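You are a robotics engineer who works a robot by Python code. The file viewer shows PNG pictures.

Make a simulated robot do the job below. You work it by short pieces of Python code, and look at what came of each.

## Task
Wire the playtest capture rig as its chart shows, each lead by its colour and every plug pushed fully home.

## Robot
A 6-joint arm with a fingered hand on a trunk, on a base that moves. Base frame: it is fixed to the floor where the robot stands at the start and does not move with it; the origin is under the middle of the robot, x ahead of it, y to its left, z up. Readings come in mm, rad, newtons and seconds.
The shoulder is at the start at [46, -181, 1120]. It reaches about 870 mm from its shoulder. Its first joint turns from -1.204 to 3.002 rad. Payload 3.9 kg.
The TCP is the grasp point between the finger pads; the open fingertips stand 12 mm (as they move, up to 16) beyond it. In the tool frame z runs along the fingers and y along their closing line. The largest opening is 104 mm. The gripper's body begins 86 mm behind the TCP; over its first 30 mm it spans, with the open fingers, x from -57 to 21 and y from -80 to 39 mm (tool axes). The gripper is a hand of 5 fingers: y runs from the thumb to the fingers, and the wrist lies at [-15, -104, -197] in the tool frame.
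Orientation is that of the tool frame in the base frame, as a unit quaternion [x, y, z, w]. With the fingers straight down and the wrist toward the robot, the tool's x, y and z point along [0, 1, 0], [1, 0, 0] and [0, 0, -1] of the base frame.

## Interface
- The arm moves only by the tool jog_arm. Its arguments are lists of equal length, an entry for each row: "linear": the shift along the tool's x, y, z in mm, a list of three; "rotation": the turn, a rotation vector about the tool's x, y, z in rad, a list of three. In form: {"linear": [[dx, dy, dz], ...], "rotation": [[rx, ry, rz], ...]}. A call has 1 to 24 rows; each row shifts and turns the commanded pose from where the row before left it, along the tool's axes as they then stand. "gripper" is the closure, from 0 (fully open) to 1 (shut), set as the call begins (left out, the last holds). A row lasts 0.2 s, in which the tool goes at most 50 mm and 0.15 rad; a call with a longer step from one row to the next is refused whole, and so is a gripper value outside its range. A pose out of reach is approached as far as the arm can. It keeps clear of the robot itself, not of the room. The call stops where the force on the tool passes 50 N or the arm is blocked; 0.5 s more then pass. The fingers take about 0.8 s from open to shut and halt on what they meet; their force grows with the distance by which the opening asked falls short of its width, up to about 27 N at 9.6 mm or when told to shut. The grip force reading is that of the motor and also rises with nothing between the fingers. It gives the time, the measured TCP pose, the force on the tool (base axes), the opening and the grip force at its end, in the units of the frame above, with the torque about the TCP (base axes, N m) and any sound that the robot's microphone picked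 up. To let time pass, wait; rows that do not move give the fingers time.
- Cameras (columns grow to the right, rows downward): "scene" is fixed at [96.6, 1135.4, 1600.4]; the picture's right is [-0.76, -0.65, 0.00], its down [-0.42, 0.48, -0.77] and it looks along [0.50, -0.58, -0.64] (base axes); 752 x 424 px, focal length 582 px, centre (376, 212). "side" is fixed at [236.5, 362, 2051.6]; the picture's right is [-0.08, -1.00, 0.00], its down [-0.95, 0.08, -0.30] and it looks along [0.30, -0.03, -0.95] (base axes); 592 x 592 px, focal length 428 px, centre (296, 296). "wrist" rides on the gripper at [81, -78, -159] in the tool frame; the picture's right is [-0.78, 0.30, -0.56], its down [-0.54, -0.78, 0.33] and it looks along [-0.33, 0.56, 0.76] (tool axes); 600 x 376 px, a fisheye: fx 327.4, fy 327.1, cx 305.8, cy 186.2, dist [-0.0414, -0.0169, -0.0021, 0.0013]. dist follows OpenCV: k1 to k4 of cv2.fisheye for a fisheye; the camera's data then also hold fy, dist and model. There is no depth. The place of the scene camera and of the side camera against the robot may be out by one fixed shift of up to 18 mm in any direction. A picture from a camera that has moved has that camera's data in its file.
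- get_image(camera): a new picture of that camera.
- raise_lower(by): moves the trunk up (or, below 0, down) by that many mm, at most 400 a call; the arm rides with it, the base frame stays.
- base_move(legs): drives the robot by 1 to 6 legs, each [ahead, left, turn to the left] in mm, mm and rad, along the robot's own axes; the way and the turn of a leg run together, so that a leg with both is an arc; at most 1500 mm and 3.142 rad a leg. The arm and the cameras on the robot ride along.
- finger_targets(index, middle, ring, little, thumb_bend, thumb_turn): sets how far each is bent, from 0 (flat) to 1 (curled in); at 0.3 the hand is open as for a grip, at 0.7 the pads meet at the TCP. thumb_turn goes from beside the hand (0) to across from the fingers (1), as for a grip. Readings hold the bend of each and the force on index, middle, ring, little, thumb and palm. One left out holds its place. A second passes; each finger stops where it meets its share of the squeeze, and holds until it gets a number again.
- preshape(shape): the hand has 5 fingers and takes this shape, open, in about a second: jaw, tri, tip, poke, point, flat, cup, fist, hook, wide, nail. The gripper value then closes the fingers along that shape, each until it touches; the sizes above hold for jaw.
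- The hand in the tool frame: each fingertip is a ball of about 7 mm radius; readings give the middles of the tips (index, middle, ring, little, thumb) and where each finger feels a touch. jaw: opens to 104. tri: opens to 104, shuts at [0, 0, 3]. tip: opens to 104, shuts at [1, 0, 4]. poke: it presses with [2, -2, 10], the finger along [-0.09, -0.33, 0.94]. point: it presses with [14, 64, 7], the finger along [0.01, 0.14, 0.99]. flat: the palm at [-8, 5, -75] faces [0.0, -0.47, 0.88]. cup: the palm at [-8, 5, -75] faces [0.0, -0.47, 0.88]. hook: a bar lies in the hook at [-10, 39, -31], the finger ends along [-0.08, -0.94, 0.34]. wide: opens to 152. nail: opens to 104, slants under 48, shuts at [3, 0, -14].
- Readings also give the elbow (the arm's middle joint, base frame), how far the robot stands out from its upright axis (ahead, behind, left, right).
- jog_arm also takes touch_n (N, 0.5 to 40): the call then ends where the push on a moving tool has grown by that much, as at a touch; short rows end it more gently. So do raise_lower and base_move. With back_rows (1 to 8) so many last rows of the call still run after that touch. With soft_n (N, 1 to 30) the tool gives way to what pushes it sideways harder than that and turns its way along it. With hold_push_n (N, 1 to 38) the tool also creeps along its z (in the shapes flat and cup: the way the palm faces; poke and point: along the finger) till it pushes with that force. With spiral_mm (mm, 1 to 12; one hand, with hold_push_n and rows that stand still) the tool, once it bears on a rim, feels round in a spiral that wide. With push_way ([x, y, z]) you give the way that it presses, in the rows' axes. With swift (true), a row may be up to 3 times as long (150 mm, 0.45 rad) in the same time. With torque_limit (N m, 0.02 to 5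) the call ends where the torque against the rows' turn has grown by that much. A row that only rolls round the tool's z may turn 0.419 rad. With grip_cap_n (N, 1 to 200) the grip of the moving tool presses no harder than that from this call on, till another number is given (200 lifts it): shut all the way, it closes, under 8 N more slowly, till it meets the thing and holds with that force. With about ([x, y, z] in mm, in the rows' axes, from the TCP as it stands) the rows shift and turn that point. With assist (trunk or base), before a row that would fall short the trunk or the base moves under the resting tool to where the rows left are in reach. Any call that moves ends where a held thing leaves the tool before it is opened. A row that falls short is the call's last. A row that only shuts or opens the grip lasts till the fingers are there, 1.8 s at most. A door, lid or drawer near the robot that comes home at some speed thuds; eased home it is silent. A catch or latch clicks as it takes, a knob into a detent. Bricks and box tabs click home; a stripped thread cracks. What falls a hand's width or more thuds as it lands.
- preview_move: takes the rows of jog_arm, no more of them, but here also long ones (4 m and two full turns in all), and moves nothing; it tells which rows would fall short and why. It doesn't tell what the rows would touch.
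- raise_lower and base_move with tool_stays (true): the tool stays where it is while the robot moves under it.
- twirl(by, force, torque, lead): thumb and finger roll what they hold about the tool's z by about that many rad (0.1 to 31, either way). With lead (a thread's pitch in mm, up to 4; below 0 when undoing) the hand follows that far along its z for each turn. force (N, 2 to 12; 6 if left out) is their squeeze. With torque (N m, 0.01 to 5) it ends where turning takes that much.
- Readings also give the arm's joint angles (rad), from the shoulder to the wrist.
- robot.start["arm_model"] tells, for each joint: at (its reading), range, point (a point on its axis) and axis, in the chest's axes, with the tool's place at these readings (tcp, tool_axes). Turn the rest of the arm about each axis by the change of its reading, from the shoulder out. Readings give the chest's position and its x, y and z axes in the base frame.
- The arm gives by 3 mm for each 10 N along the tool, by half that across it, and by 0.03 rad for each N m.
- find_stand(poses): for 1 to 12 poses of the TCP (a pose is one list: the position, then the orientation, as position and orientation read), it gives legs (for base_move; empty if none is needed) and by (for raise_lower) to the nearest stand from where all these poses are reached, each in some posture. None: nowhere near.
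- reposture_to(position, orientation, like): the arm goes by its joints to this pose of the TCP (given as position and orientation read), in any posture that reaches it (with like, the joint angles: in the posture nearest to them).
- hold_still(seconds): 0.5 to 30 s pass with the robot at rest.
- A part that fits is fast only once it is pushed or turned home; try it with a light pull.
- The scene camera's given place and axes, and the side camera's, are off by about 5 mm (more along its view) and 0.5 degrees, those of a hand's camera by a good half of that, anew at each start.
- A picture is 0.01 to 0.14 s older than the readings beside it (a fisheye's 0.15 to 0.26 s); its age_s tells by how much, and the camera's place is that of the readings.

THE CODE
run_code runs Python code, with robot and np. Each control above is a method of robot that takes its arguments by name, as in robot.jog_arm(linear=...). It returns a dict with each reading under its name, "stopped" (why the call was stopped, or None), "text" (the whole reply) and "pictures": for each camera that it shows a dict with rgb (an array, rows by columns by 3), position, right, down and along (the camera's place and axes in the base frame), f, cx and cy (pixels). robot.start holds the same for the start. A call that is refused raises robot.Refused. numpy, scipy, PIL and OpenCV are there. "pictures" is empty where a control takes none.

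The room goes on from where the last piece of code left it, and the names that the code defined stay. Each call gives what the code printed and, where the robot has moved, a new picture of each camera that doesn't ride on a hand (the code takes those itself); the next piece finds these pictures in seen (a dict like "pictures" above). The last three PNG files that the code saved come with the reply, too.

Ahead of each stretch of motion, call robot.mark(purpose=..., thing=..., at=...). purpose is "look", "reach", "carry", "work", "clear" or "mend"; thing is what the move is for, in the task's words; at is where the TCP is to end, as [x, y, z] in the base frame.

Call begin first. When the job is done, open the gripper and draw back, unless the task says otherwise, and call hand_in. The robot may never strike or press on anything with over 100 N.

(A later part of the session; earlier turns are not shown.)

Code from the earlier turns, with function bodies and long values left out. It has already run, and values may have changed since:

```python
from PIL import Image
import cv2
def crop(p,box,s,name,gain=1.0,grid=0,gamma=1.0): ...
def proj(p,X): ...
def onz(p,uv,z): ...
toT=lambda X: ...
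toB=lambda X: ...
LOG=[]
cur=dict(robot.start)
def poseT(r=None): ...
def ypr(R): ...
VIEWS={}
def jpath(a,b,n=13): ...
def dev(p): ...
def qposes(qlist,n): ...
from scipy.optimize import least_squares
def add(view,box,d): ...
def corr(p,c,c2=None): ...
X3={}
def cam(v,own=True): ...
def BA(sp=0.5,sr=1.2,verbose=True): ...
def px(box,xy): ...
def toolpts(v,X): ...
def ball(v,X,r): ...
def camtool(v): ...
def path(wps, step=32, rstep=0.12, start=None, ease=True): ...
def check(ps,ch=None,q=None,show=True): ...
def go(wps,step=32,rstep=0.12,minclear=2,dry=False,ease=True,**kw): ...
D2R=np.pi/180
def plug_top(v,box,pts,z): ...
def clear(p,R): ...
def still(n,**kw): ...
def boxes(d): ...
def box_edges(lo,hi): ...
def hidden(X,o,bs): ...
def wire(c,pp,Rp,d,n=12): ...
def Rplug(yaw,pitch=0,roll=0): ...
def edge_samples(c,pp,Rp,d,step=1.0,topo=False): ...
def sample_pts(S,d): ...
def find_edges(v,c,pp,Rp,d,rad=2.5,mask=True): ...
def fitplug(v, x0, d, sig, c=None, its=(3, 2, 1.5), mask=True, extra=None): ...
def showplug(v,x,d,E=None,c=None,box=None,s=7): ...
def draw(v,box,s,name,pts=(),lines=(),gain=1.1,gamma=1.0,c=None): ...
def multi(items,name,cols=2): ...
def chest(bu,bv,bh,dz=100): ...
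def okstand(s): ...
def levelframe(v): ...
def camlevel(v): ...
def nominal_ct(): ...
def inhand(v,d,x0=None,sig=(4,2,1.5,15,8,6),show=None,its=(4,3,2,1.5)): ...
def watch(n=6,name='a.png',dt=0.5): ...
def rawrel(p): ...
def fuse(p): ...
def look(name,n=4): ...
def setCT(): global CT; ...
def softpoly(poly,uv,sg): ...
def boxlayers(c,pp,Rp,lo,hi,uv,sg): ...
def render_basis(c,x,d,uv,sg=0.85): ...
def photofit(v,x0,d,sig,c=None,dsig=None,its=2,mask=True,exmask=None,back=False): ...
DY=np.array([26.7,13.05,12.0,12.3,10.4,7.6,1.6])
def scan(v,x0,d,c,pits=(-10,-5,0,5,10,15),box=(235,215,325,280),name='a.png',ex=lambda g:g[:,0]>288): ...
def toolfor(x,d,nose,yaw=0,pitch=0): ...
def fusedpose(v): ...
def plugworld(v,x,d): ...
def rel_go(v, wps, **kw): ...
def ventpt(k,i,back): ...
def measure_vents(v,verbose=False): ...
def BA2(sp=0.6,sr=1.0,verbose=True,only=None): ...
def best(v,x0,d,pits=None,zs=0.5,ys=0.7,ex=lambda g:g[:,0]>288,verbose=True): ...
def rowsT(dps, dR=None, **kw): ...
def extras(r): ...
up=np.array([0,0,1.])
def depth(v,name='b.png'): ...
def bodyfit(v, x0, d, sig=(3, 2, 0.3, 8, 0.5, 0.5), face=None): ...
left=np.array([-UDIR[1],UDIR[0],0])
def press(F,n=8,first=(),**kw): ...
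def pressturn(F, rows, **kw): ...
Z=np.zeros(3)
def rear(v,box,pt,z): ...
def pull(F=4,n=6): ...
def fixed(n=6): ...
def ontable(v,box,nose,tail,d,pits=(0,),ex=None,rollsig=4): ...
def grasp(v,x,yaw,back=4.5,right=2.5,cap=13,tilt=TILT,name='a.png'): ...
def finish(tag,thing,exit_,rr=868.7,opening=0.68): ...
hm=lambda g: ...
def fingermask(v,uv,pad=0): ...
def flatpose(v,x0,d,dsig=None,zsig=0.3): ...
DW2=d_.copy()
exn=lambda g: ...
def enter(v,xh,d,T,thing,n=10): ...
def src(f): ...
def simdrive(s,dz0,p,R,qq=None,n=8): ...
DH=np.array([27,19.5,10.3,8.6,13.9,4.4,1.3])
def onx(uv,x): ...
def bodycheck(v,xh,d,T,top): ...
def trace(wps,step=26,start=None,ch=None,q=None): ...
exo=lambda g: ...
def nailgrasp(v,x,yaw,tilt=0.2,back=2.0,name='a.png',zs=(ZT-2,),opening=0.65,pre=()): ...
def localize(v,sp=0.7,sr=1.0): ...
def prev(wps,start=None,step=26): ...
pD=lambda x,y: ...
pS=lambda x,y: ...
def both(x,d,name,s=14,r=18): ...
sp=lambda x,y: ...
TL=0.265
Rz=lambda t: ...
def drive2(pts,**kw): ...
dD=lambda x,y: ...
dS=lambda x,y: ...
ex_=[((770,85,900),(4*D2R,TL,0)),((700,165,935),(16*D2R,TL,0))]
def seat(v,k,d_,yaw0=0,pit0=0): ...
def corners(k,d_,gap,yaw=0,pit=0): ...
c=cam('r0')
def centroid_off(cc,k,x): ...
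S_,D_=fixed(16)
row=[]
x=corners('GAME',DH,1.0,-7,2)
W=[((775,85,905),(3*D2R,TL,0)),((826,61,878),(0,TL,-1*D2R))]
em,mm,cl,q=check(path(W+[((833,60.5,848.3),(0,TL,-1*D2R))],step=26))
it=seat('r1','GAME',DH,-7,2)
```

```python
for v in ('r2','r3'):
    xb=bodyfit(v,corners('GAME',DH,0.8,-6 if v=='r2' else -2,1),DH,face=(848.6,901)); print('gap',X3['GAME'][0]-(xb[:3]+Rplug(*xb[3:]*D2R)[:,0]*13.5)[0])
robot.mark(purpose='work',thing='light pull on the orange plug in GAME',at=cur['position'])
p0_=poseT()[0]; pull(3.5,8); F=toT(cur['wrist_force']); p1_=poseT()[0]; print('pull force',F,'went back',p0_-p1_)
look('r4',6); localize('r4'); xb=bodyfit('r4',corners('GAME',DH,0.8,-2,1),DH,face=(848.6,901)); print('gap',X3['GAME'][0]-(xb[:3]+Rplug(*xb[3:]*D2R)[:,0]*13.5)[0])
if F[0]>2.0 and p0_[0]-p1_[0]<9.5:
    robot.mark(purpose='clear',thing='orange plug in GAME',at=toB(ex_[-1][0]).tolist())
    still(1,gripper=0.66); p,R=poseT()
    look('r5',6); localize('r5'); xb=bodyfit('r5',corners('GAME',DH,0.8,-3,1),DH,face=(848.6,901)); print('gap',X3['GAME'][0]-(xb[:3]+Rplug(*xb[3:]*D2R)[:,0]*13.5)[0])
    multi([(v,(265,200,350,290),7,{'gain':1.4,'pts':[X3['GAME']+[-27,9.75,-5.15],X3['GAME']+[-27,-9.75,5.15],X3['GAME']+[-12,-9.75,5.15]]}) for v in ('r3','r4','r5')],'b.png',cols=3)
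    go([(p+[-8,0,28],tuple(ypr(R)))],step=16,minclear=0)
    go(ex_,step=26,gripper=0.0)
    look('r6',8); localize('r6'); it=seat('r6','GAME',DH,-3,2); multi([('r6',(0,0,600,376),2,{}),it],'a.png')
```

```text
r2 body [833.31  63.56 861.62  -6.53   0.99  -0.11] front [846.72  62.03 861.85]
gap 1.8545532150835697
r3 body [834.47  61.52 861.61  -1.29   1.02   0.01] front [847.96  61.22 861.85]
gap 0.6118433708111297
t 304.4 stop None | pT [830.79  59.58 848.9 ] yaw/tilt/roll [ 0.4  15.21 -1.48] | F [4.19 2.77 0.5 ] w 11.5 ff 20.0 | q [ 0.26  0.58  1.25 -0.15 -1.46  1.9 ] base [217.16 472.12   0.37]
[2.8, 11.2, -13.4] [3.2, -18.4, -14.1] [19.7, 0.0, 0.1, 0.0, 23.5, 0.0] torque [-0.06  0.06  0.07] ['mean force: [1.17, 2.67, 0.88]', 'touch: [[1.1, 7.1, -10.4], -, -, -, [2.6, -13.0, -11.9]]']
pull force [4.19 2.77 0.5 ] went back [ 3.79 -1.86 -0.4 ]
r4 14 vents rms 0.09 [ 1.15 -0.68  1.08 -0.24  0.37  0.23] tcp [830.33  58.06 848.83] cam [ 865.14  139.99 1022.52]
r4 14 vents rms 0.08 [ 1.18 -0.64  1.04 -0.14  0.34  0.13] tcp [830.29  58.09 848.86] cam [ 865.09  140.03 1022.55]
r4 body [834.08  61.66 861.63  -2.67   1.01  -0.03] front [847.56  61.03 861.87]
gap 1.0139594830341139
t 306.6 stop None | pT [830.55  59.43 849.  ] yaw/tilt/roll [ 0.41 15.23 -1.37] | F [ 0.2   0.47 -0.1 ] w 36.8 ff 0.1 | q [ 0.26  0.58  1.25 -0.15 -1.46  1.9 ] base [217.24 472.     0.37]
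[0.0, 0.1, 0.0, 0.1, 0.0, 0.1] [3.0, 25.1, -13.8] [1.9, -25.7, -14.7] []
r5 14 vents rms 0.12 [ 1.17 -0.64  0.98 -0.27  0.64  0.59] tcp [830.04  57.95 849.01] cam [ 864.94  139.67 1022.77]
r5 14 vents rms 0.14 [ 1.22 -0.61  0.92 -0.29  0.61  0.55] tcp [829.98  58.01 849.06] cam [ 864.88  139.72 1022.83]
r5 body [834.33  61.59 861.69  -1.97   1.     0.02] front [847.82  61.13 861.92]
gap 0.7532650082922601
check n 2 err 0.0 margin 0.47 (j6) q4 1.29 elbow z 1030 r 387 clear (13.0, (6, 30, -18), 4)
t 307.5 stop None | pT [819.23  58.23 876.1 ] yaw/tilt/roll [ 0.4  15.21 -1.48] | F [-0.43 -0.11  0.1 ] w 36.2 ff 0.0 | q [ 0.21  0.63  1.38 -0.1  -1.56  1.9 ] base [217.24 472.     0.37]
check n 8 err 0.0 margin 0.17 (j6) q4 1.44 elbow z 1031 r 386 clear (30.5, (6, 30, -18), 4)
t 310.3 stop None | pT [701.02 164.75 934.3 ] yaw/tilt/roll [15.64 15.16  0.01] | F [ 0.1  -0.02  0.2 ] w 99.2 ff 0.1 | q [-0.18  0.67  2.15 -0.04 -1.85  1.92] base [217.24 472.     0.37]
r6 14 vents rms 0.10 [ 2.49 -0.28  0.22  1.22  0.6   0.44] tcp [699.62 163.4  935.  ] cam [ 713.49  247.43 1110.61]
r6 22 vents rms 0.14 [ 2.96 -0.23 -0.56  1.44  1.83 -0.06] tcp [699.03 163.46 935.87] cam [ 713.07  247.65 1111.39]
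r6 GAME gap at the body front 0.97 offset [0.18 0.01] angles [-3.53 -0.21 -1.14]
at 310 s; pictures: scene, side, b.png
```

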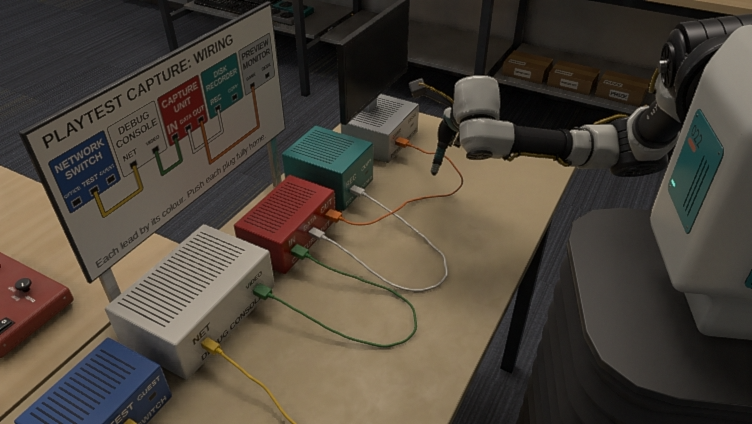

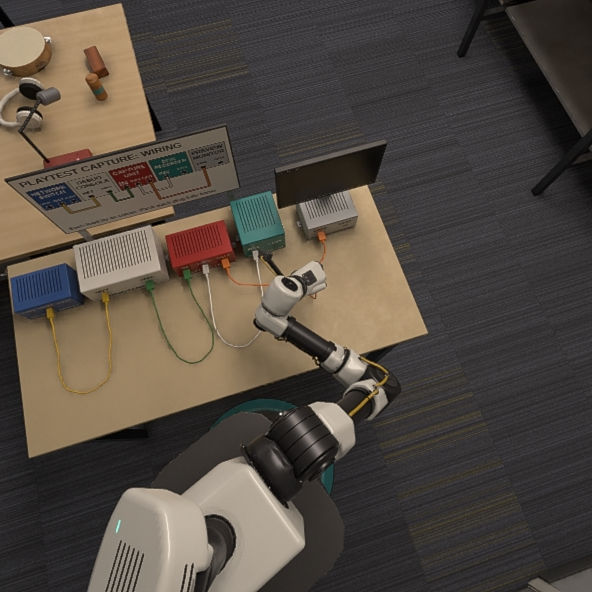

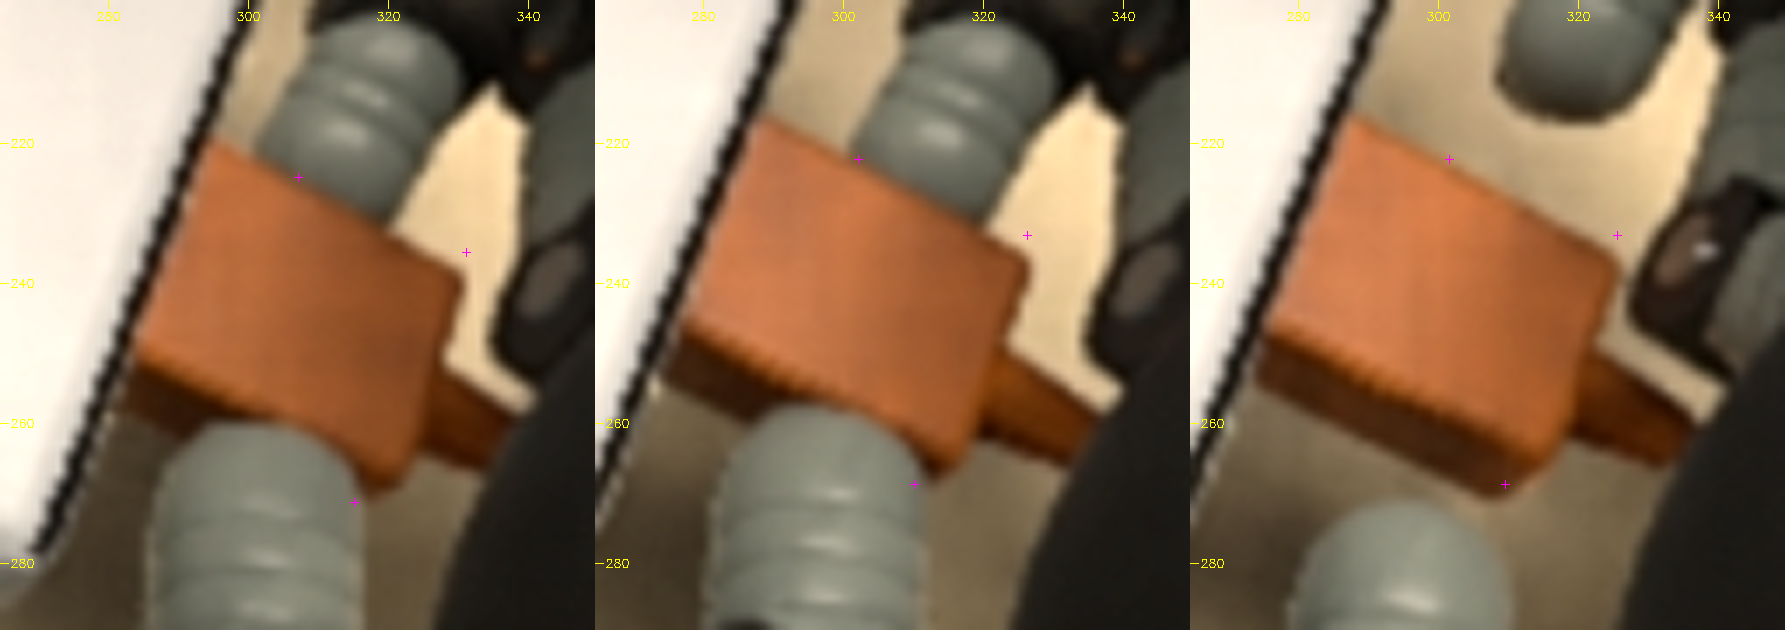

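```python
ims=[]
for k,d_,vs in (('GAME',DH,('r0','r6')),('REC',DW2,('m1','q3','r0','r6','n0','p1')),('OUT',DH,('p1','r6','q1')),('DATA',DW2,('m0','m1','n1','p1','k6','k7','q1')),('IN',DH,('q0','q1','q2','q1g')),('VIDEO',DH,('q0','q2','p1')),('NET',DY,('q0','q1','q1g','q1d','j0')),('TEST',DY,('h9','i0','h8'))):
    for v in vs:
        try:
            m=proj(cam(v),X3[k]-[14,0,0])
            if not(10<m[0]<590 and 8<m[1]<368): continue
            it=seat(v,k,d_,-2,2); ims.append(it)
        except Exception as e: print(v,k,'no fit')
multi([(i[0],i[1],5,i[3]) for i in ims],'a.png',cols=6)
```

```text
r0 GAME gap at the body front 1.75 offset [ 0.59 -0.04] angles [-9.03  0.6  -1.18]
r6 GAME gap at the body front 0.97 offset [0.18 0.01] angles [-3.53 -0.21 -1.14]
m1 REC gap at the body front 1.22 offset [ 0.31 -0.44] angles [-4.31  5.52 -2.93]
q3 REC gap at the body front 0.36 offset [ 0.21 -0.38] angles [-0.37  6.41  4.14]
r0 REC gap at the body front 1.45 offset [-0.01 -0.35] angles [-4.53  5.39  4.29]
r6 REC gap at the body front 0.98 offset [-0.07 -0.36] angles [-5.14  5.58  4.43]
n0 REC gap at the body front 2.66 offset [0.31 0.7 ] angles [-1.18 -7.1   4.02]
p1 REC gap at the body front 1.65 offset [ 0.42 -0.42] angles [-5.24  3.08 -2.41]
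p1 OUT gap at the body front 1.29 offset [0.1  0.06] angles [-4.69  1.61 -1.99]
q1 OUT gap at the body front -0.17 offset [ 0.35 -0.33] angles [-4.42  1.93 -2.4 ]
m0 DATA gap at the body front 1.53 offset [ 0.04 -0.1 ] angles [-2.52  3.11 -1.56]
m1 DATA gap at the body front 1.52 offset [0.09 0.03] angles [-5.65  2.92  6.77]
n1 DATA gap at the body front 0.89 offset [ 0.08 -0.15] angles [-2.55  3.53 -3.42]
p1 DATA gap at the body front 1.88 offset [0.36 0.18] angles [-6.83  1.41 -3.6 ]
k6 DATA gap at the body front 2.03 offset [-0.18 -0.  ] angles [1.51 0.58 3.01]
k7 DATA gap at the body front -0.12 offset [-0.02 -0.01] angles [-0.09  0.77  1.72]
q1 DATA gap at the body front 0.63 offset [ 0.43 -0.17] angles [-5.66  1.64 -3.44]
q0 IN gap at the body front 1.14 offset [-0.05  0.07] angles [-1.87  1.74 -2.03]
q1 IN gap at the body front 0.34 offset [ 0.25 -0.28] angles [-2.51  2.39 -2.3 ]
q2 IN gap at the body front 0.62 offset [ 0.16 -0.35] angles [-0.21  4.76 -2.59]
q1g IN gap at the body front 1.41 offset [ 0.18 -0.29] angles [-2.07  3.01 -1.65]
q0 VIDEO gap at the body front 1.76 offset [0.04 0.11] angles [-3.89 -2.01  0.82]
q2 VIDEO gap at the body front -1.13 offset [ 0.13 -0.3 ] angles [-1.7   5.04  1.32]
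p1 VIDEO gap at the body front 1.51 offset [0.24 0.34] angles [-2.03 -2.08 -1.68]
q0 NET gap at the body front 1.14 offset [0.2  0.08] angles [-4.59  1.33  0.04]
q1 NET gap at the body front -0.30 offset [ 0.19 -0.58] angles [ 0.68  8.38 -5.99]
q1g NET gap at the body front -0.55 offset [ 0.   -0.63] angles [ 1.53  7.88 -8.78]
q1d NET gap at the body front 3.00 offset [0.32 0.44] angles [-4.64 -4.88  0.67]
j0 NET gap at the body front 0.26 offset [-0.16 -0.  ] angles [-2.06  2.36 -6.56]
h9 TEST gap at the body front 1.49 offset [ 0.37 -0.46] angles [-1.41  3.96 -0.31]
i0 TEST gap at the body front 0.29 offset [-0.42  0.05] angles [-1.72  2.59 -6.15]
h8 TEST gap at the body front 1.35 offset [-0.06 -0.45] angles [ 3.42  5.33 -4.15]
at 310 s; pictures: a.png
```

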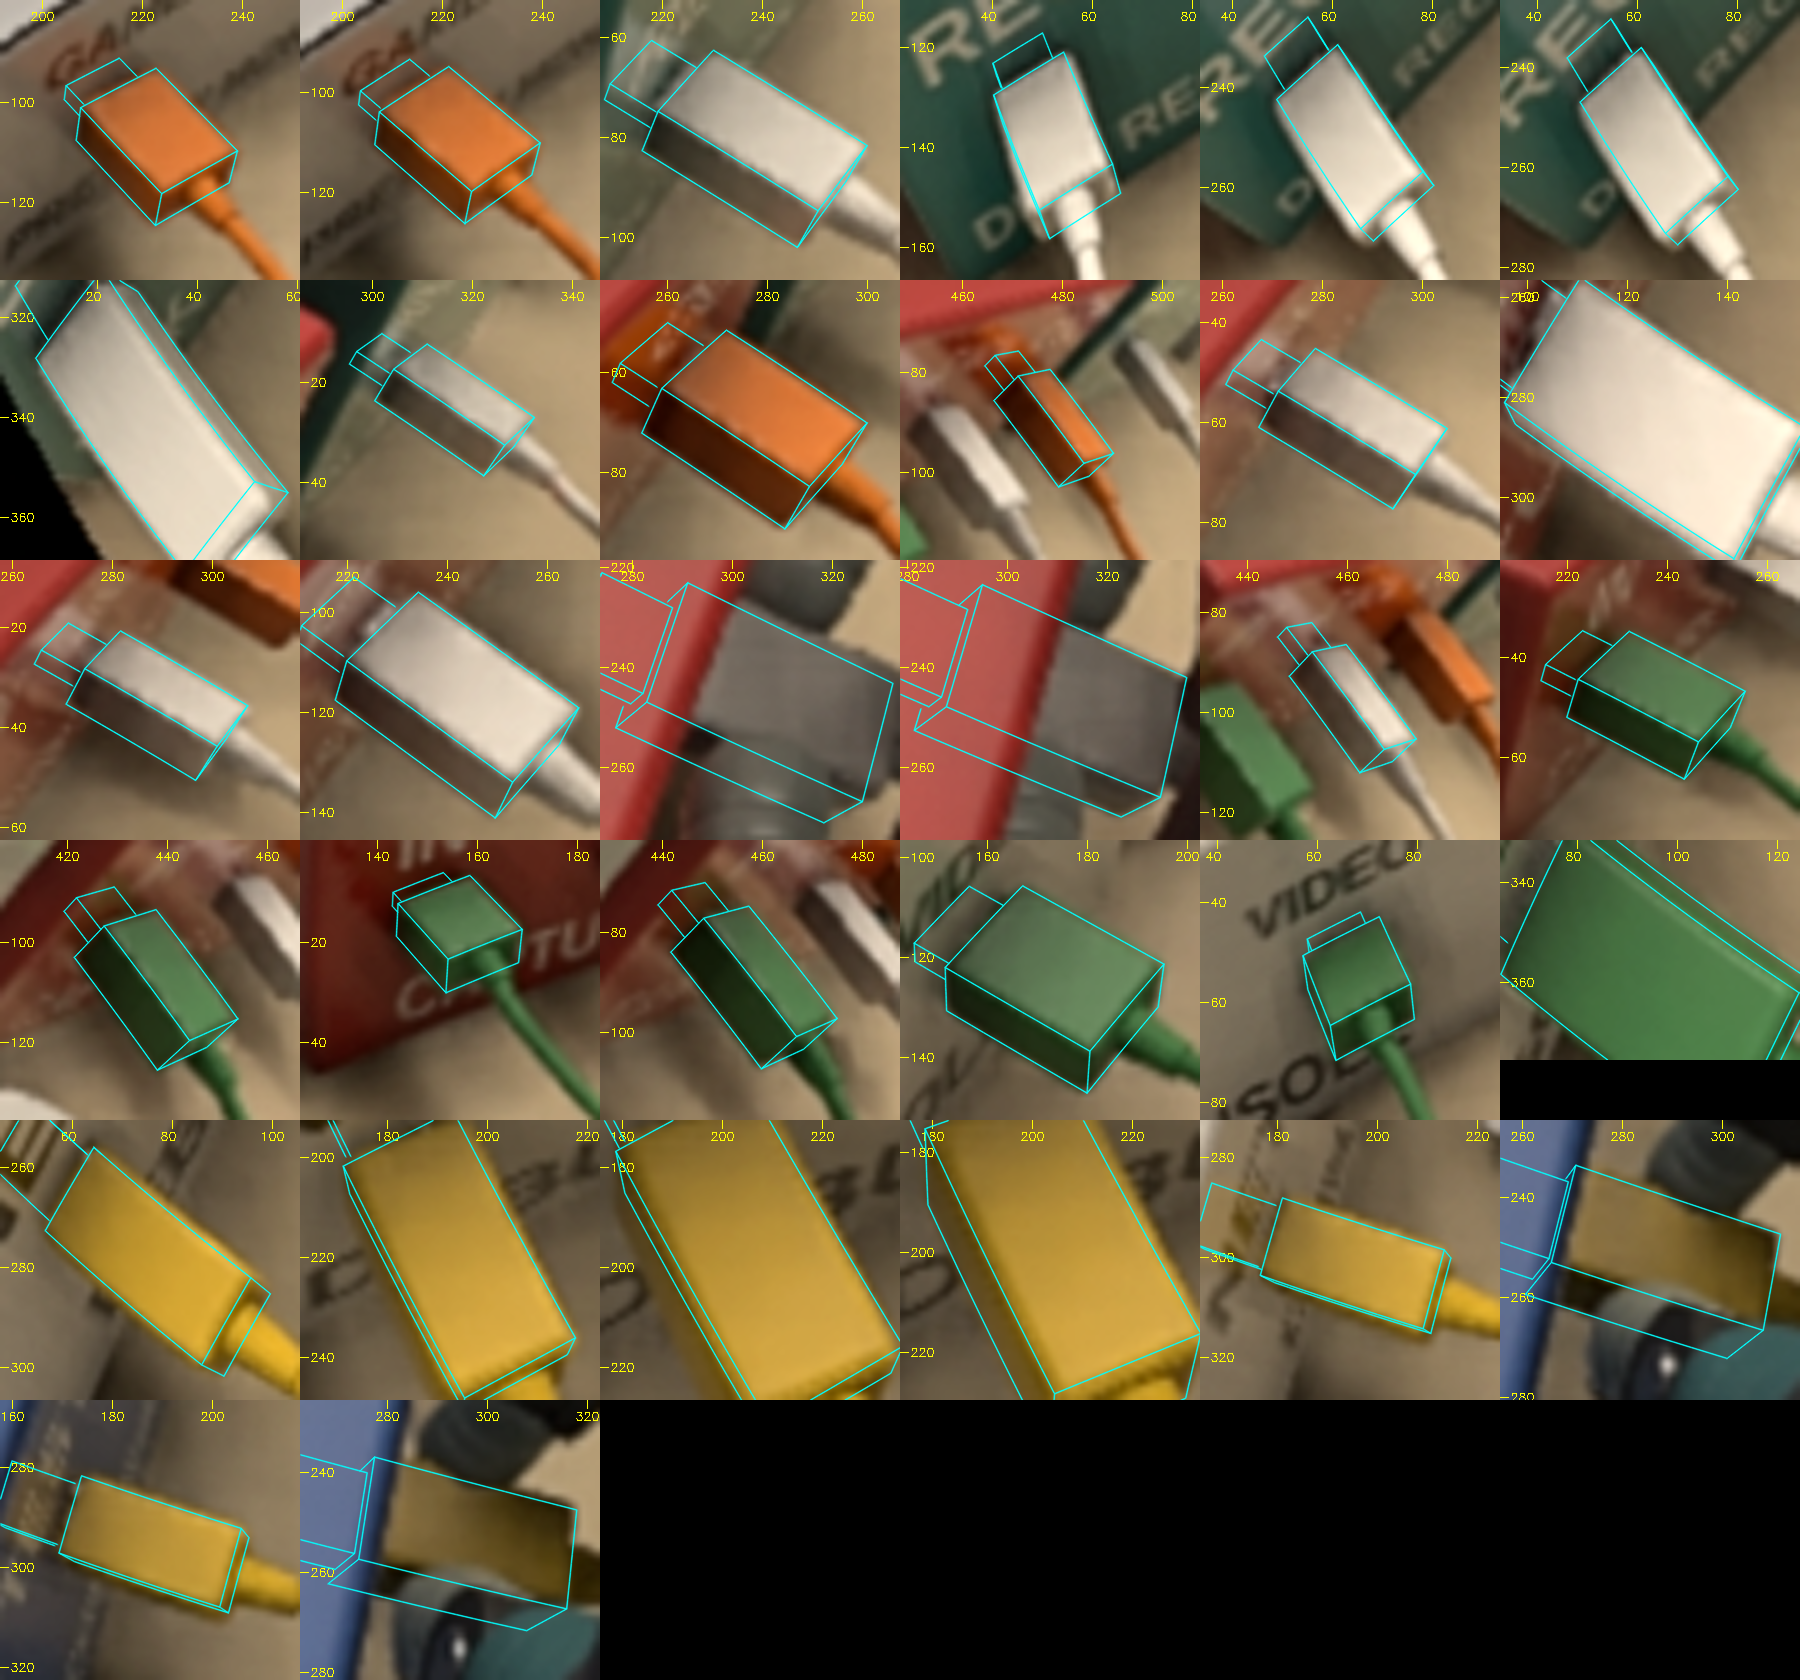

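```python
items=[];BX={}
for v in ('k7','m1','m2','m2e','p1','p2e'):
    m=proj(cam(v),X3['DATA']-[14,0,0]).astype(int); x0_=int(np.clip(m[0]-42,0,516)); y0_=int(np.clip(m[1]-36,0,304)); BX[v]=(x0_,y0_,7)
    x=np.r_[X3['DATA']-[0.6+DW2[0]/2,0,0],0,0,0]; print(v,cam(v)['position'].round(),BX[v])
    items.append((v,(x0_,y0_,x0_+84,y0_+72),7,dict(gain=1.0,pts=[x[:3]+[sx*DW2[0]/2,sy*DW2[1]/2,DW2[2]/2] for sx in (-1,1) for sy in (-1,1)])))
multi(items,'a.png',cols=3)
```

```text
k7 [ 895.  496. 1020.] (268, 211, 7)
m1 [ 805.  436. 1023.] (82, 246, 7)
m2 [ 867.  442. 1020.] (203, 295, 7)
m2e [ 877.  443. 1021.] (219, 303, 7)
p1 [ 808.  559. 1025.] (199, 79, 7)
p2e [ 877.  563. 1016.] (284, 129, 7)
at 310 s; pictures: a.png
```

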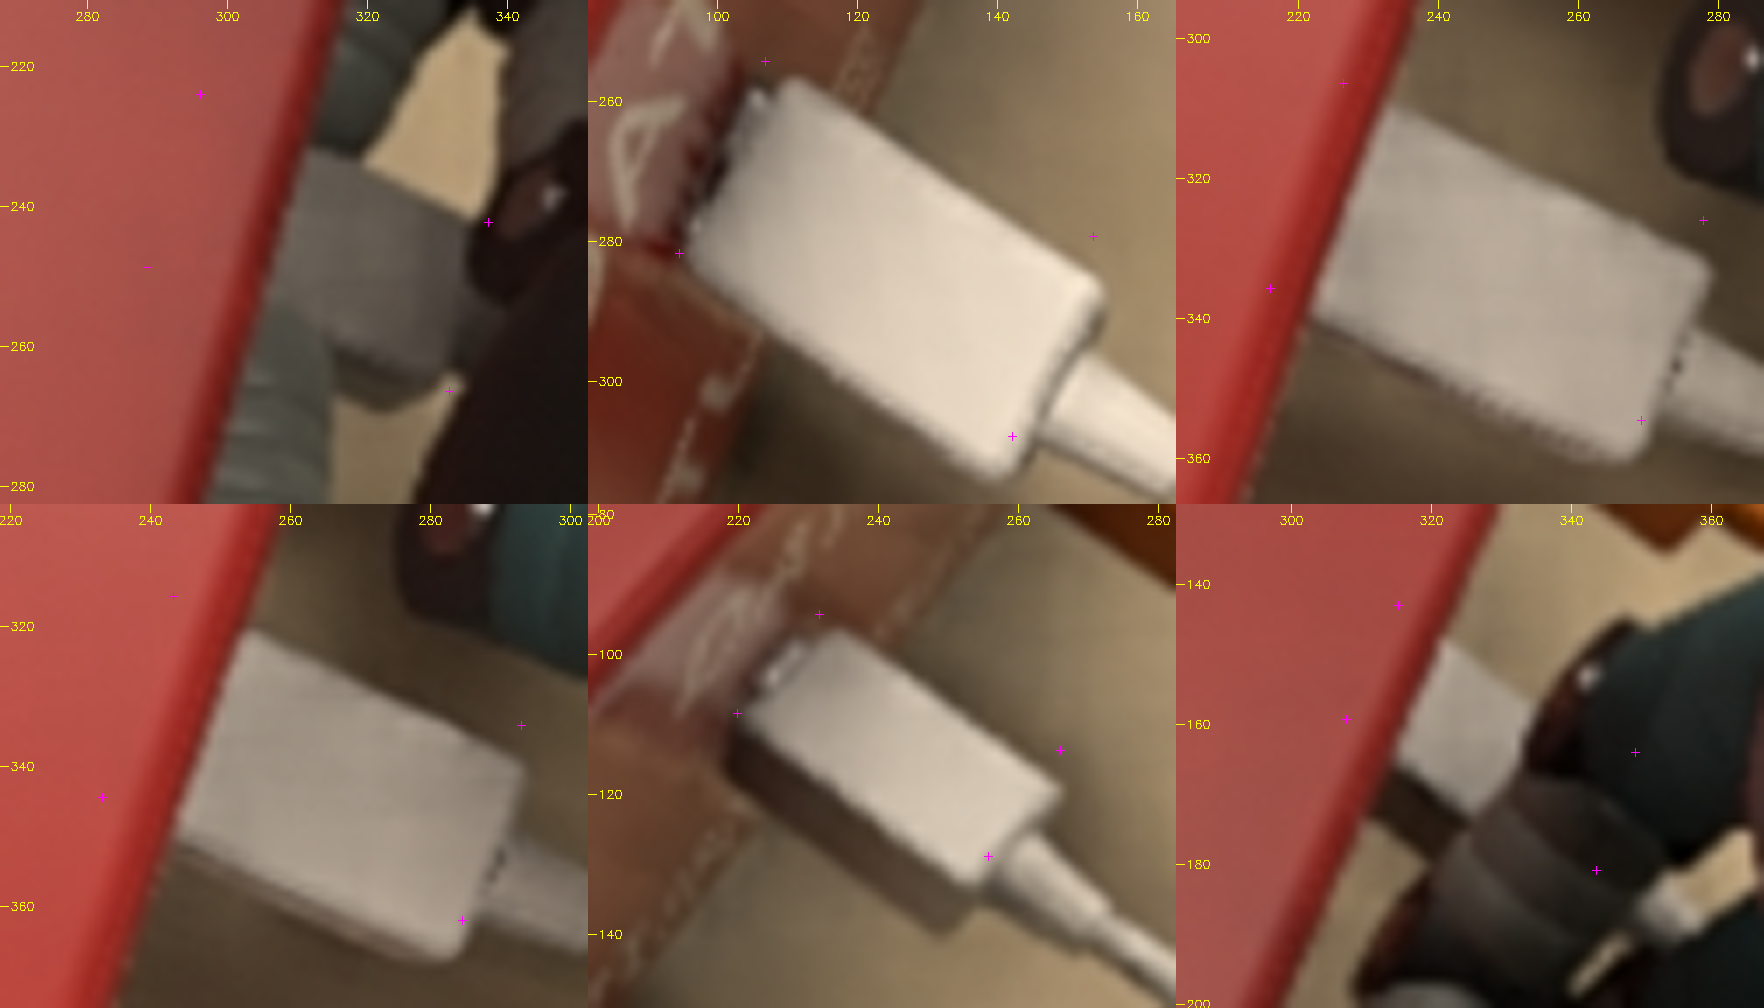

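```python
TOP={'GAME':901,'REC':921,'OUT':901,'DATA':901,'IN':901,'VIDEO':911,'NET':911,'TEST':901}
def seatN(vs,k,d_,yaw0=-3,free=False):
    T_=X3[k]; x=np.r_[corners(k,d_,1.0,yaw0,2),np.zeros(3*len(vs))]; d_=d_.copy()
    for rad in (2.5,2,1.5,1.2,1.2):
        E=[]
        for i,v in enumerate(vs):
            c=cam(v); pp=x[:3]+x[6+3*i:9+3*i]; Rp=Rplug(*x[3:6]*D2R); S,tg_,n,w=find_edges(v,c,pp,Rp,d_,rad,VIEWS[v]['r']['shape']=='nail' and np.linalg.norm(proj(c,pp)-[305,245])<70); X_,_=sample_pts(S,d_); Xw=pp+X_@Rp.T; o=c['position']
            ok=np.array([s[0]==0 for s in S])&((o[0]+(Xw[:,0]-o[0])*(o[2]-TOP[k])/(o[2]-Xw[:,2]))<T_[0]-1.0)&(X_[:,0]<d_[0]/2-2)&(tg_.min(1)>2)&(tg_[:,1]<373)
            E.append((c,X_[ok],tg_[ok],n[ok],w[ok]))
        def res(x):
            Rp=Rplug(*x[3:6]*D2R); out=[]
            for i,(c,X_,tg_,n,w) in enumerate(E):
                e=((proj(c,x[:3]+x[6+3*i:9+3*i]+X_@Rp.T)-tg_)*n).sum(1)/0.5; out.append(np.sign(e)*np.sqrt(2*(np.sqrt(1+e*e)-1))*w*0.6)
            mid=x[:3]+Rp[:,0]*(d_[0]/2+4); return np.concatenate(out+[(mid-T_)[1:]/0.4,x[3:6]/[8,4,3],x[6:]/0.3])
        s=least_squares(res,x); x=s.x
    sd=np.sqrt(np.diag(np.linalg.inv(s.jac.T@s.jac))); f=x[:3]+Rplug(*x[3:6]*D2R)[:,0]*d_[0]/2
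    print(k,vs,'gap %.2f +- %.2f'%(T_[0]-f[0],sd[0]),'angles',x[3:6].round(1)); return x
for vs,k,d_,y_ in ((('r0','r1','r2'),'GAME',DH,-7),(('r5','r6'),'GAME',DH,-2),(('r3',),'GAME',DH,-2),(('m1','m2','m2e','p1','n1'),'DATA',DW2,-5),(('m1','r0','r6','q3','p1'),'REC',DW2,-4),(('p1','q0','q2'),'VIDEO',DH,-3),(('q0','q1','q1g','q2'),'IN',DH,-2),(('p1','q1','p2'),'OUT',DH,-3),(('j0','q0','q1','q1g'),'NET',DY,-2),(('i0',),'TEST',DY,-2)):
    try: seatN(vs,k,d_,y_)
    except Exception as e: print(k,'no fit',e)
print([(v,VIEWS[v]['r']['time_s'],toT(VIEWS[v]['r']['wrist_force']).round(1).tolist()) for v in ('k5e','k6','k7','l0')])
```

```text
GAME ('r0', 'r1', 'r2') gap 2.07 +- 0.22 angles [-9.3  0.2 -0.7]
GAME ('r5', 'r6') gap 0.72 +- 0.25 angles [-2.6  0.4 -0.3]
GAME ('r3',) gap 0.80 +- 0.44 angles [-1.6  2.   0.1]
DATA ('m1', 'm2', 'm2e', 'p1', 'n1') gap 1.66 +- 0.16 angles [-5.4  2.4 -3.9]
REC ('m1', 'r0', 'r6', 'q3', 'p1') gap 1.31 +- 0.20 angles [-3.4  5.4 -1.8]
VIDEO ('p1', 'q0', 'q2') gap 1.62 +- 0.25 angles [-2.7  1.   0.1]
IN ('q0', 'q1', 'q1g', 'q2') gap 0.92 +- 0.22 angles [-0.9  3.7 -2.2]
OUT ('p1', 'q1', 'p2') gap 1.04 +- 0.21 angles [-5.9  0.9 -1.6]
NET ('j0', 'q0', 'q1', 'q1g') gap 1.10 +- 0.22 angles [-3.8  1.6 -7.9]
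TEST ('i0',) gap 0.37 +- 0.39 angles [-1.7  2.7 -5.8]
[('k5e', 125.8, [-1.4, -0.7, -0.2]), ('k6', 128.8, [-14.2, 1.9, 0.0]), ('k7', 131.2, [-15.8, 1.8, 1.5]), ('l0', 136.5, [0.1, 0.2, 0.9])]
at 310 s; pictures: none, as the robot has not moved
```

```python
items=[]
for v in ('k5e','k6','k7'):
    best_=None
    for g_ in (0,1.5,3,4.5,6):
        xb=bodyfit(v,corners('DATA',DW2,g_,0,1),DW2,face=(850.5,901))
    items.append((v,(275,210,350,285),8,dict(gain=1.5,pts=[X3['DATA']+[-DW2[0]-g_,sy*DW2[1]/2,sz*DW2[2]/2] for g_ in (0,2,4) for sy,sz in ((1,-1),(-1,1))])))
multi(items,'a.png',cols=3)
for l in LOG:
    if 124<l['time_s']<138: print(l['time_s'],toT(l['position']).round(1),np.degrees(ypr(poseT(l)[1])).round(1),toT(l['wrist_force']).round(1),[t for t in l['text'].split('\n') if t.startswith(('heard','mean'))])
```

```text
k5e body [837.35 421.54 861.53   2.19   1.    -0.07] front [850.66 422.05 861.76]
k5e body [835.85 421.49 861.5    1.54   1.    -0.07] front [849.16 421.85 861.74]
k5e body [834.35 421.49 861.48   1.35   1.    -0.07] front [847.66 421.8  861.71]
k5e body [830.71 421.5  861.47   0.69   1.    -0.11] front [844.02 421.66 861.7 ]
k5e body [830.67 421.48 861.44   0.71   1.    -0.11] front [843.98 421.64 861.67]
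k6 body [837.34 421.63 861.53   0.     1.     0.  ] front [850.65 421.63 861.76]
k6 body [835.84 421.63 861.51   0.     1.     0.  ] front [849.15 421.63 861.74]
k6 body [834.34 421.54 861.48   0.3    1.     0.  ] front [847.65 421.61 861.71]
k6 body [832.85 421.34 861.46   0.89   1.     0.  ] front [846.16 421.55 861.69]
k6 body [831.34 421.52 861.43   0.29   1.     0.  ] front [844.65 421.58 861.66]
k7 body [837.16 421.38 861.54  -1.22   1.     0.02] front [850.47 421.1  861.77]
k7 body [837.1  421.34 861.5   -1.3    1.     0.02] front [850.41 421.04 861.74]
k7 body [834.33 421.49 861.48  -0.17   1.     0.01] front [847.65 421.45 861.72]
k7 body [832.83 421.5  861.46  -0.1    1.     0.02] front [846.15 421.48 861.69]
k7 body [831.33 421.49 861.43  -0.21   1.     0.01] front [844.65 421.44 861.66]
124.1 [824.4 418.2 849.4] [ 4.8 10.1 -0.6] [0.1 0.4 0.5] []
125.8 [828.7 418.5 849.2] [ 4.8 10.1 -0.6] [-1.4 -0.7 -0.2] []
128.8 [835.2 417.9 849. ] [ 1.2 10.2 -0.3] [-14.2   1.9   0. ] ['mean force: [-12.9, -1.85, 0.65]']
131.2 [838.7 419.2 850.1] [-2.5  9.8 -0.6] [-15.8   1.8   1.5] ['mean force: [-14.87, -1.66, 1.22]', 'heard: snap']
133.1 [834.2 421.1 849.5] [-2.3 10.  -0.3] [ 4.9 -1.1 -1.2] ['mean force: [2.28, -0.28, 0.32]']
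134.8 [833.7 421.1 849.6] [-2.4 10.1 -0.3] [-0.1  0.4  0. ] ['mean force: [0.91, -0.11, -0.21]']
136.5 [733.8 386.8 887.4] [-12.   11.3  -0. ] [0.1 0.2 0.9] []
at 310 s; pictures: a.png
```

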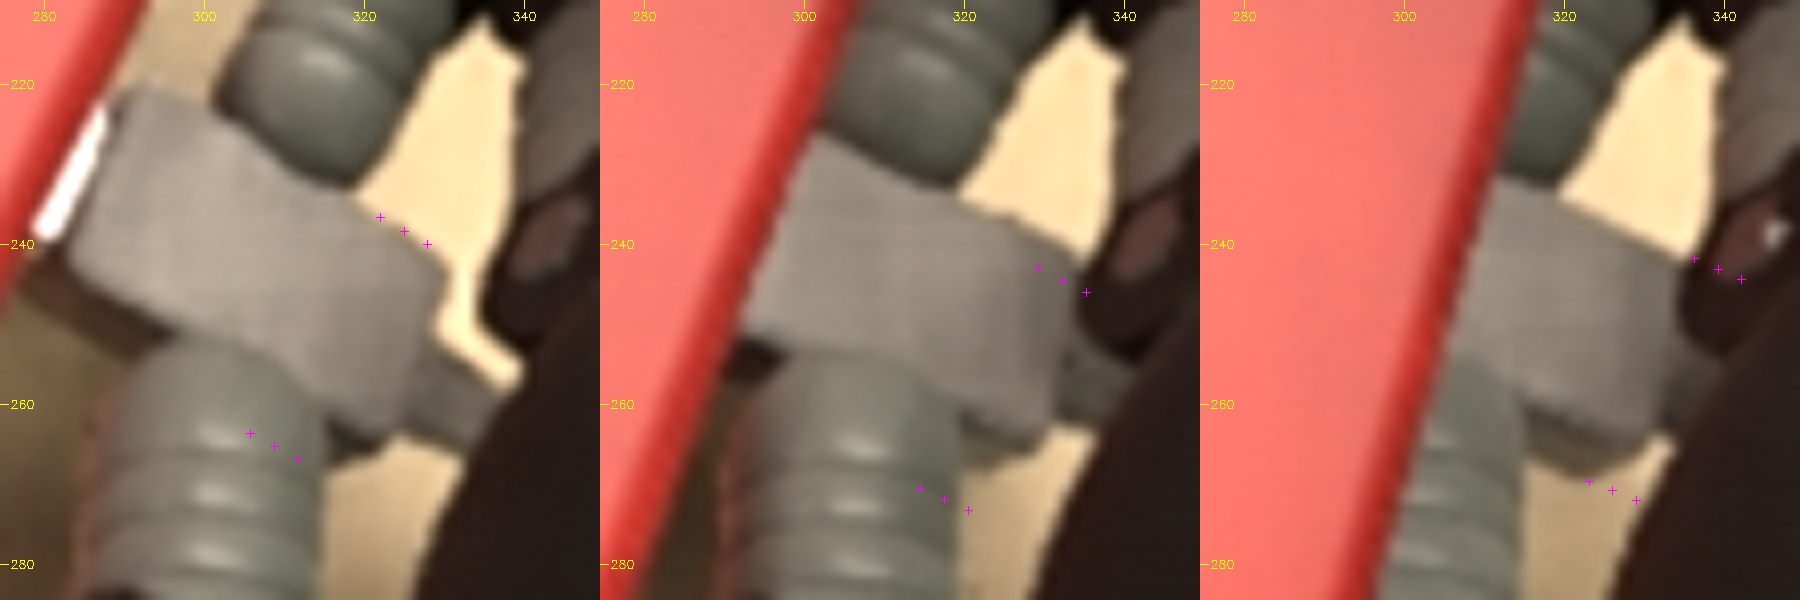

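```python
robot.mark(purpose='mend',thing='white plug in REC, to press it fully home',at=toB([831,268,847.5]).tolist())
W=[((775,235,905),(6*D2R,0.23,0)),((823,268,878),(0,0.21,0))]
em,mm,cl,q=check(path(W+[((831,268,847.5),(0,0.21,0))],step=26)); assert prev(W+[((831,268,847.5),(0,0.21,0))]) and em<1
pf=fusedpose('r6')[0]; sh=0.5*(pf-poseT()[0])
rel_go('r6',[(np.array(w[0])+sh,w[1]) for w in W],step=26,gripper=0.70)
look('s1',8); localize('s1')
xr=seatN(('s1','m1','r6'),'REC',DW2,-4); xq=seatN(('s1',),'OUT',DH,2)
multi([('s1',(0,0,600,376),2,{})],'a.png',cols=1)
multi([showplug('s1',xr[:6],DW2,c=cam('s1'),s=8)],'b.png',cols=1); print(xr[:6])
```

```text
check n 9 err 0.0 margin 0.14 (j6) q4 1.16 elbow z 981 r 294 clear (8.5, (10, 35, -65), 3)
every row is in reach
check n 8 err 0.0 margin 0.14 (j6) q4 1.28 elbow z 980 r 293 clear (15.6, (8, 48, -32), 3)
t 313.2 stop None | pT [824.95 269.01 877.9 ] yaw/tilt/roll [ 0.47 12.05  0.26] | F [-0.46 -0.21  0.1 ] w 31.0 ff 0.1 | q [ 0.46  0.14  1.31 -0.56 -1.75  1.84] base [217.24 472.     0.37]
s1 26 vents rms 0.13 [ 0.26 -0.02 -0.19  0.97 -0.6  -0.52] tcp [824.41 269.35 878.18] cam [ 868.83  346.12 1052.03]
s1 26 vents rms 0.15 [ 0.23 -0.06 -0.24  0.73 -0.39 -0.58] tcp [824.4  269.38 878.23] cam [ 868.88  346.13 1052.07]
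REC ('s1', 'm1', 'r6') gap 1.53 +- 0.23 angles [-6.   3.6 -3.3]
OUT ('s1',) gap -11.99 +- 5.77 angles [1.9 0.  1.7]
[835.19 270.13 860.85  -6.05   3.63  -3.32]
at 313 s; pictures: scene, side, a.png, b.png
```

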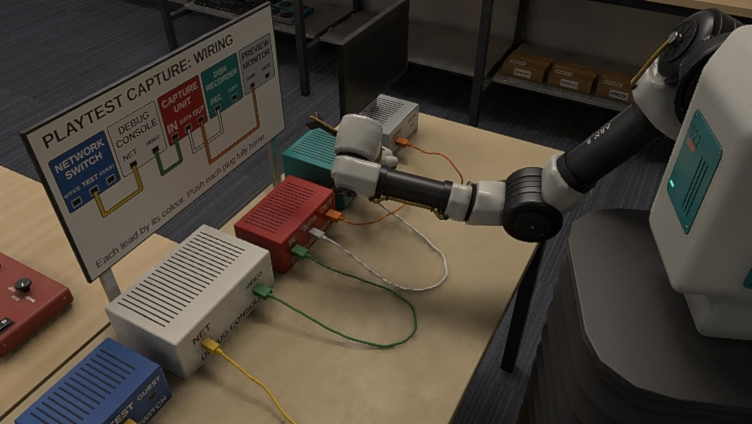

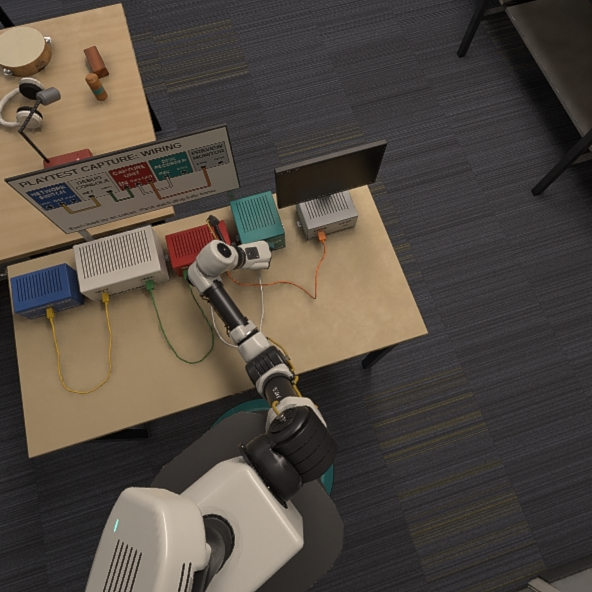

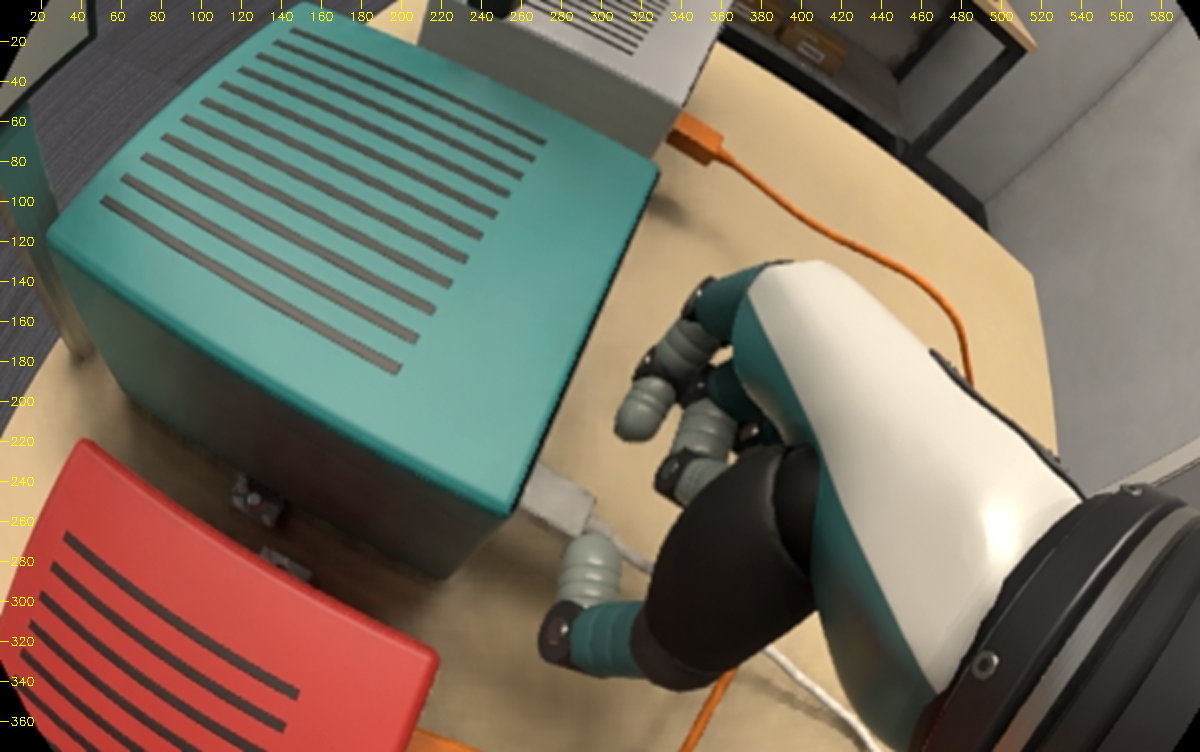

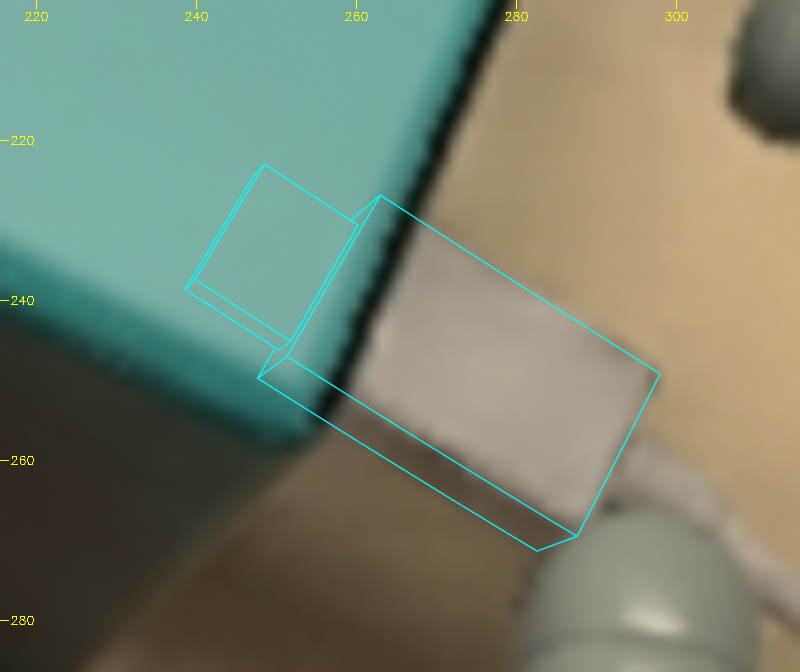

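```python
rel_go('s1',[((830,269.3,847.3),(0.5*D2R,0.21,0))],step=10)
still(1,gripper=1.0,grip_cap_n=8)
robot.mark(purpose='work',thing='press the white plug fully home in REC',at=toB([834,266.5,848.3]).tolist())
r=pressturn(14,[(-0.7*left+0.25*up,Z)]*4+[(Z,Z)]*5,gripper=1.0,grip_cap_n=20)
look('s2',6); localize('s2'); x2=seatN(('s2',),'REC',DW2,-1)
multi([('s2',(275,205,350,285),9,dict(gain=1.5,pts=[X3['REC']+[-DW2[0]-g_,sy*DW2[1]/2,sz*DW2[2]/2] for g_ in (0,2) for sy,sz in ((1,-1),(-1,1),(1,1))]))],'a.png',cols=1)
```

```text
check n 5 err 0.0 margin 0.28 (j6) q4 1.18 elbow z 1006 r 307 clear (8.6, (10, 35, -65), 3)
t 314.6 stop None | pT [830.01 269.22 847.5 ] yaw/tilt/roll [ 0.47 12.05  0.26] | F [-0.25 -0.66 -0.3 ] w 31.0 ff 0.0 | q [ 0.46  0.13  1.2  -0.56 -1.66  1.9 ] base [217.24 472.     0.37]
t 315.9 stop None | pT [830.28 269.06 847.5 ] yaw/tilt/roll [ 0.47 12.05  0.26] | F [-0.04 -0.2   0.9 ] w 12.5 ff 7.3 | q [ 0.47  0.13  1.2  -0.56 -1.66  1.9 ] base [217.24 472.     0.37]
[6.1, 0.1, 0.0, 0.0, 5.1, 0.0] [3.3, 11.7, -13.7] [3.0, -16.5, -14.3] ['touch: [[3.3, 7.8, -13.9], -, -, -, [2.2, -10.6, -14.1]]']
t 317.9 stop None | pT [832.6  265.17 848.2 ] yaw/tilt/roll [ 0.08 11.89 -0.03] | F [-14.89   0.71   1.2 ] w 9.8 ff 19.6 | q [ 0.48  0.14  1.16 -0.55 -1.65  1.9 ] base [217.16 472.12   0.37]
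[4.3, 11.9, -12.7] [0.8, -14.4, -15.4] [19.7, 0.1, 0.1, 0.1, 20.1, 0.0] torque [ 0.06 -0.21 -0.04] ['mean force: [-12.42, -2.67, 0.9]', 'touch: [[4.8, 7.6, -12.8], -, -, -, [1.5, -8.3, -13.0]]']
s2 17 vents rms 0.18 [ 0.25  0.06  0.07  0.18 -0.6  -0.33] tcp [832.86 265.94 847.66] cam [ 878.38  343.15 1021.03]
s2 17 vents rms 0.14 [ 0.2   0.04  0.04  0.05 -0.28 -0.27] tcp [832.86 265.96 847.68] cam [ 878.44  343.17 1021.04]
REC ('s2',) gap 0.08 +- 0.70 angles [ 1.1 -0.1  0. ]
at 318 s; pictures: scene, side, a.png
```

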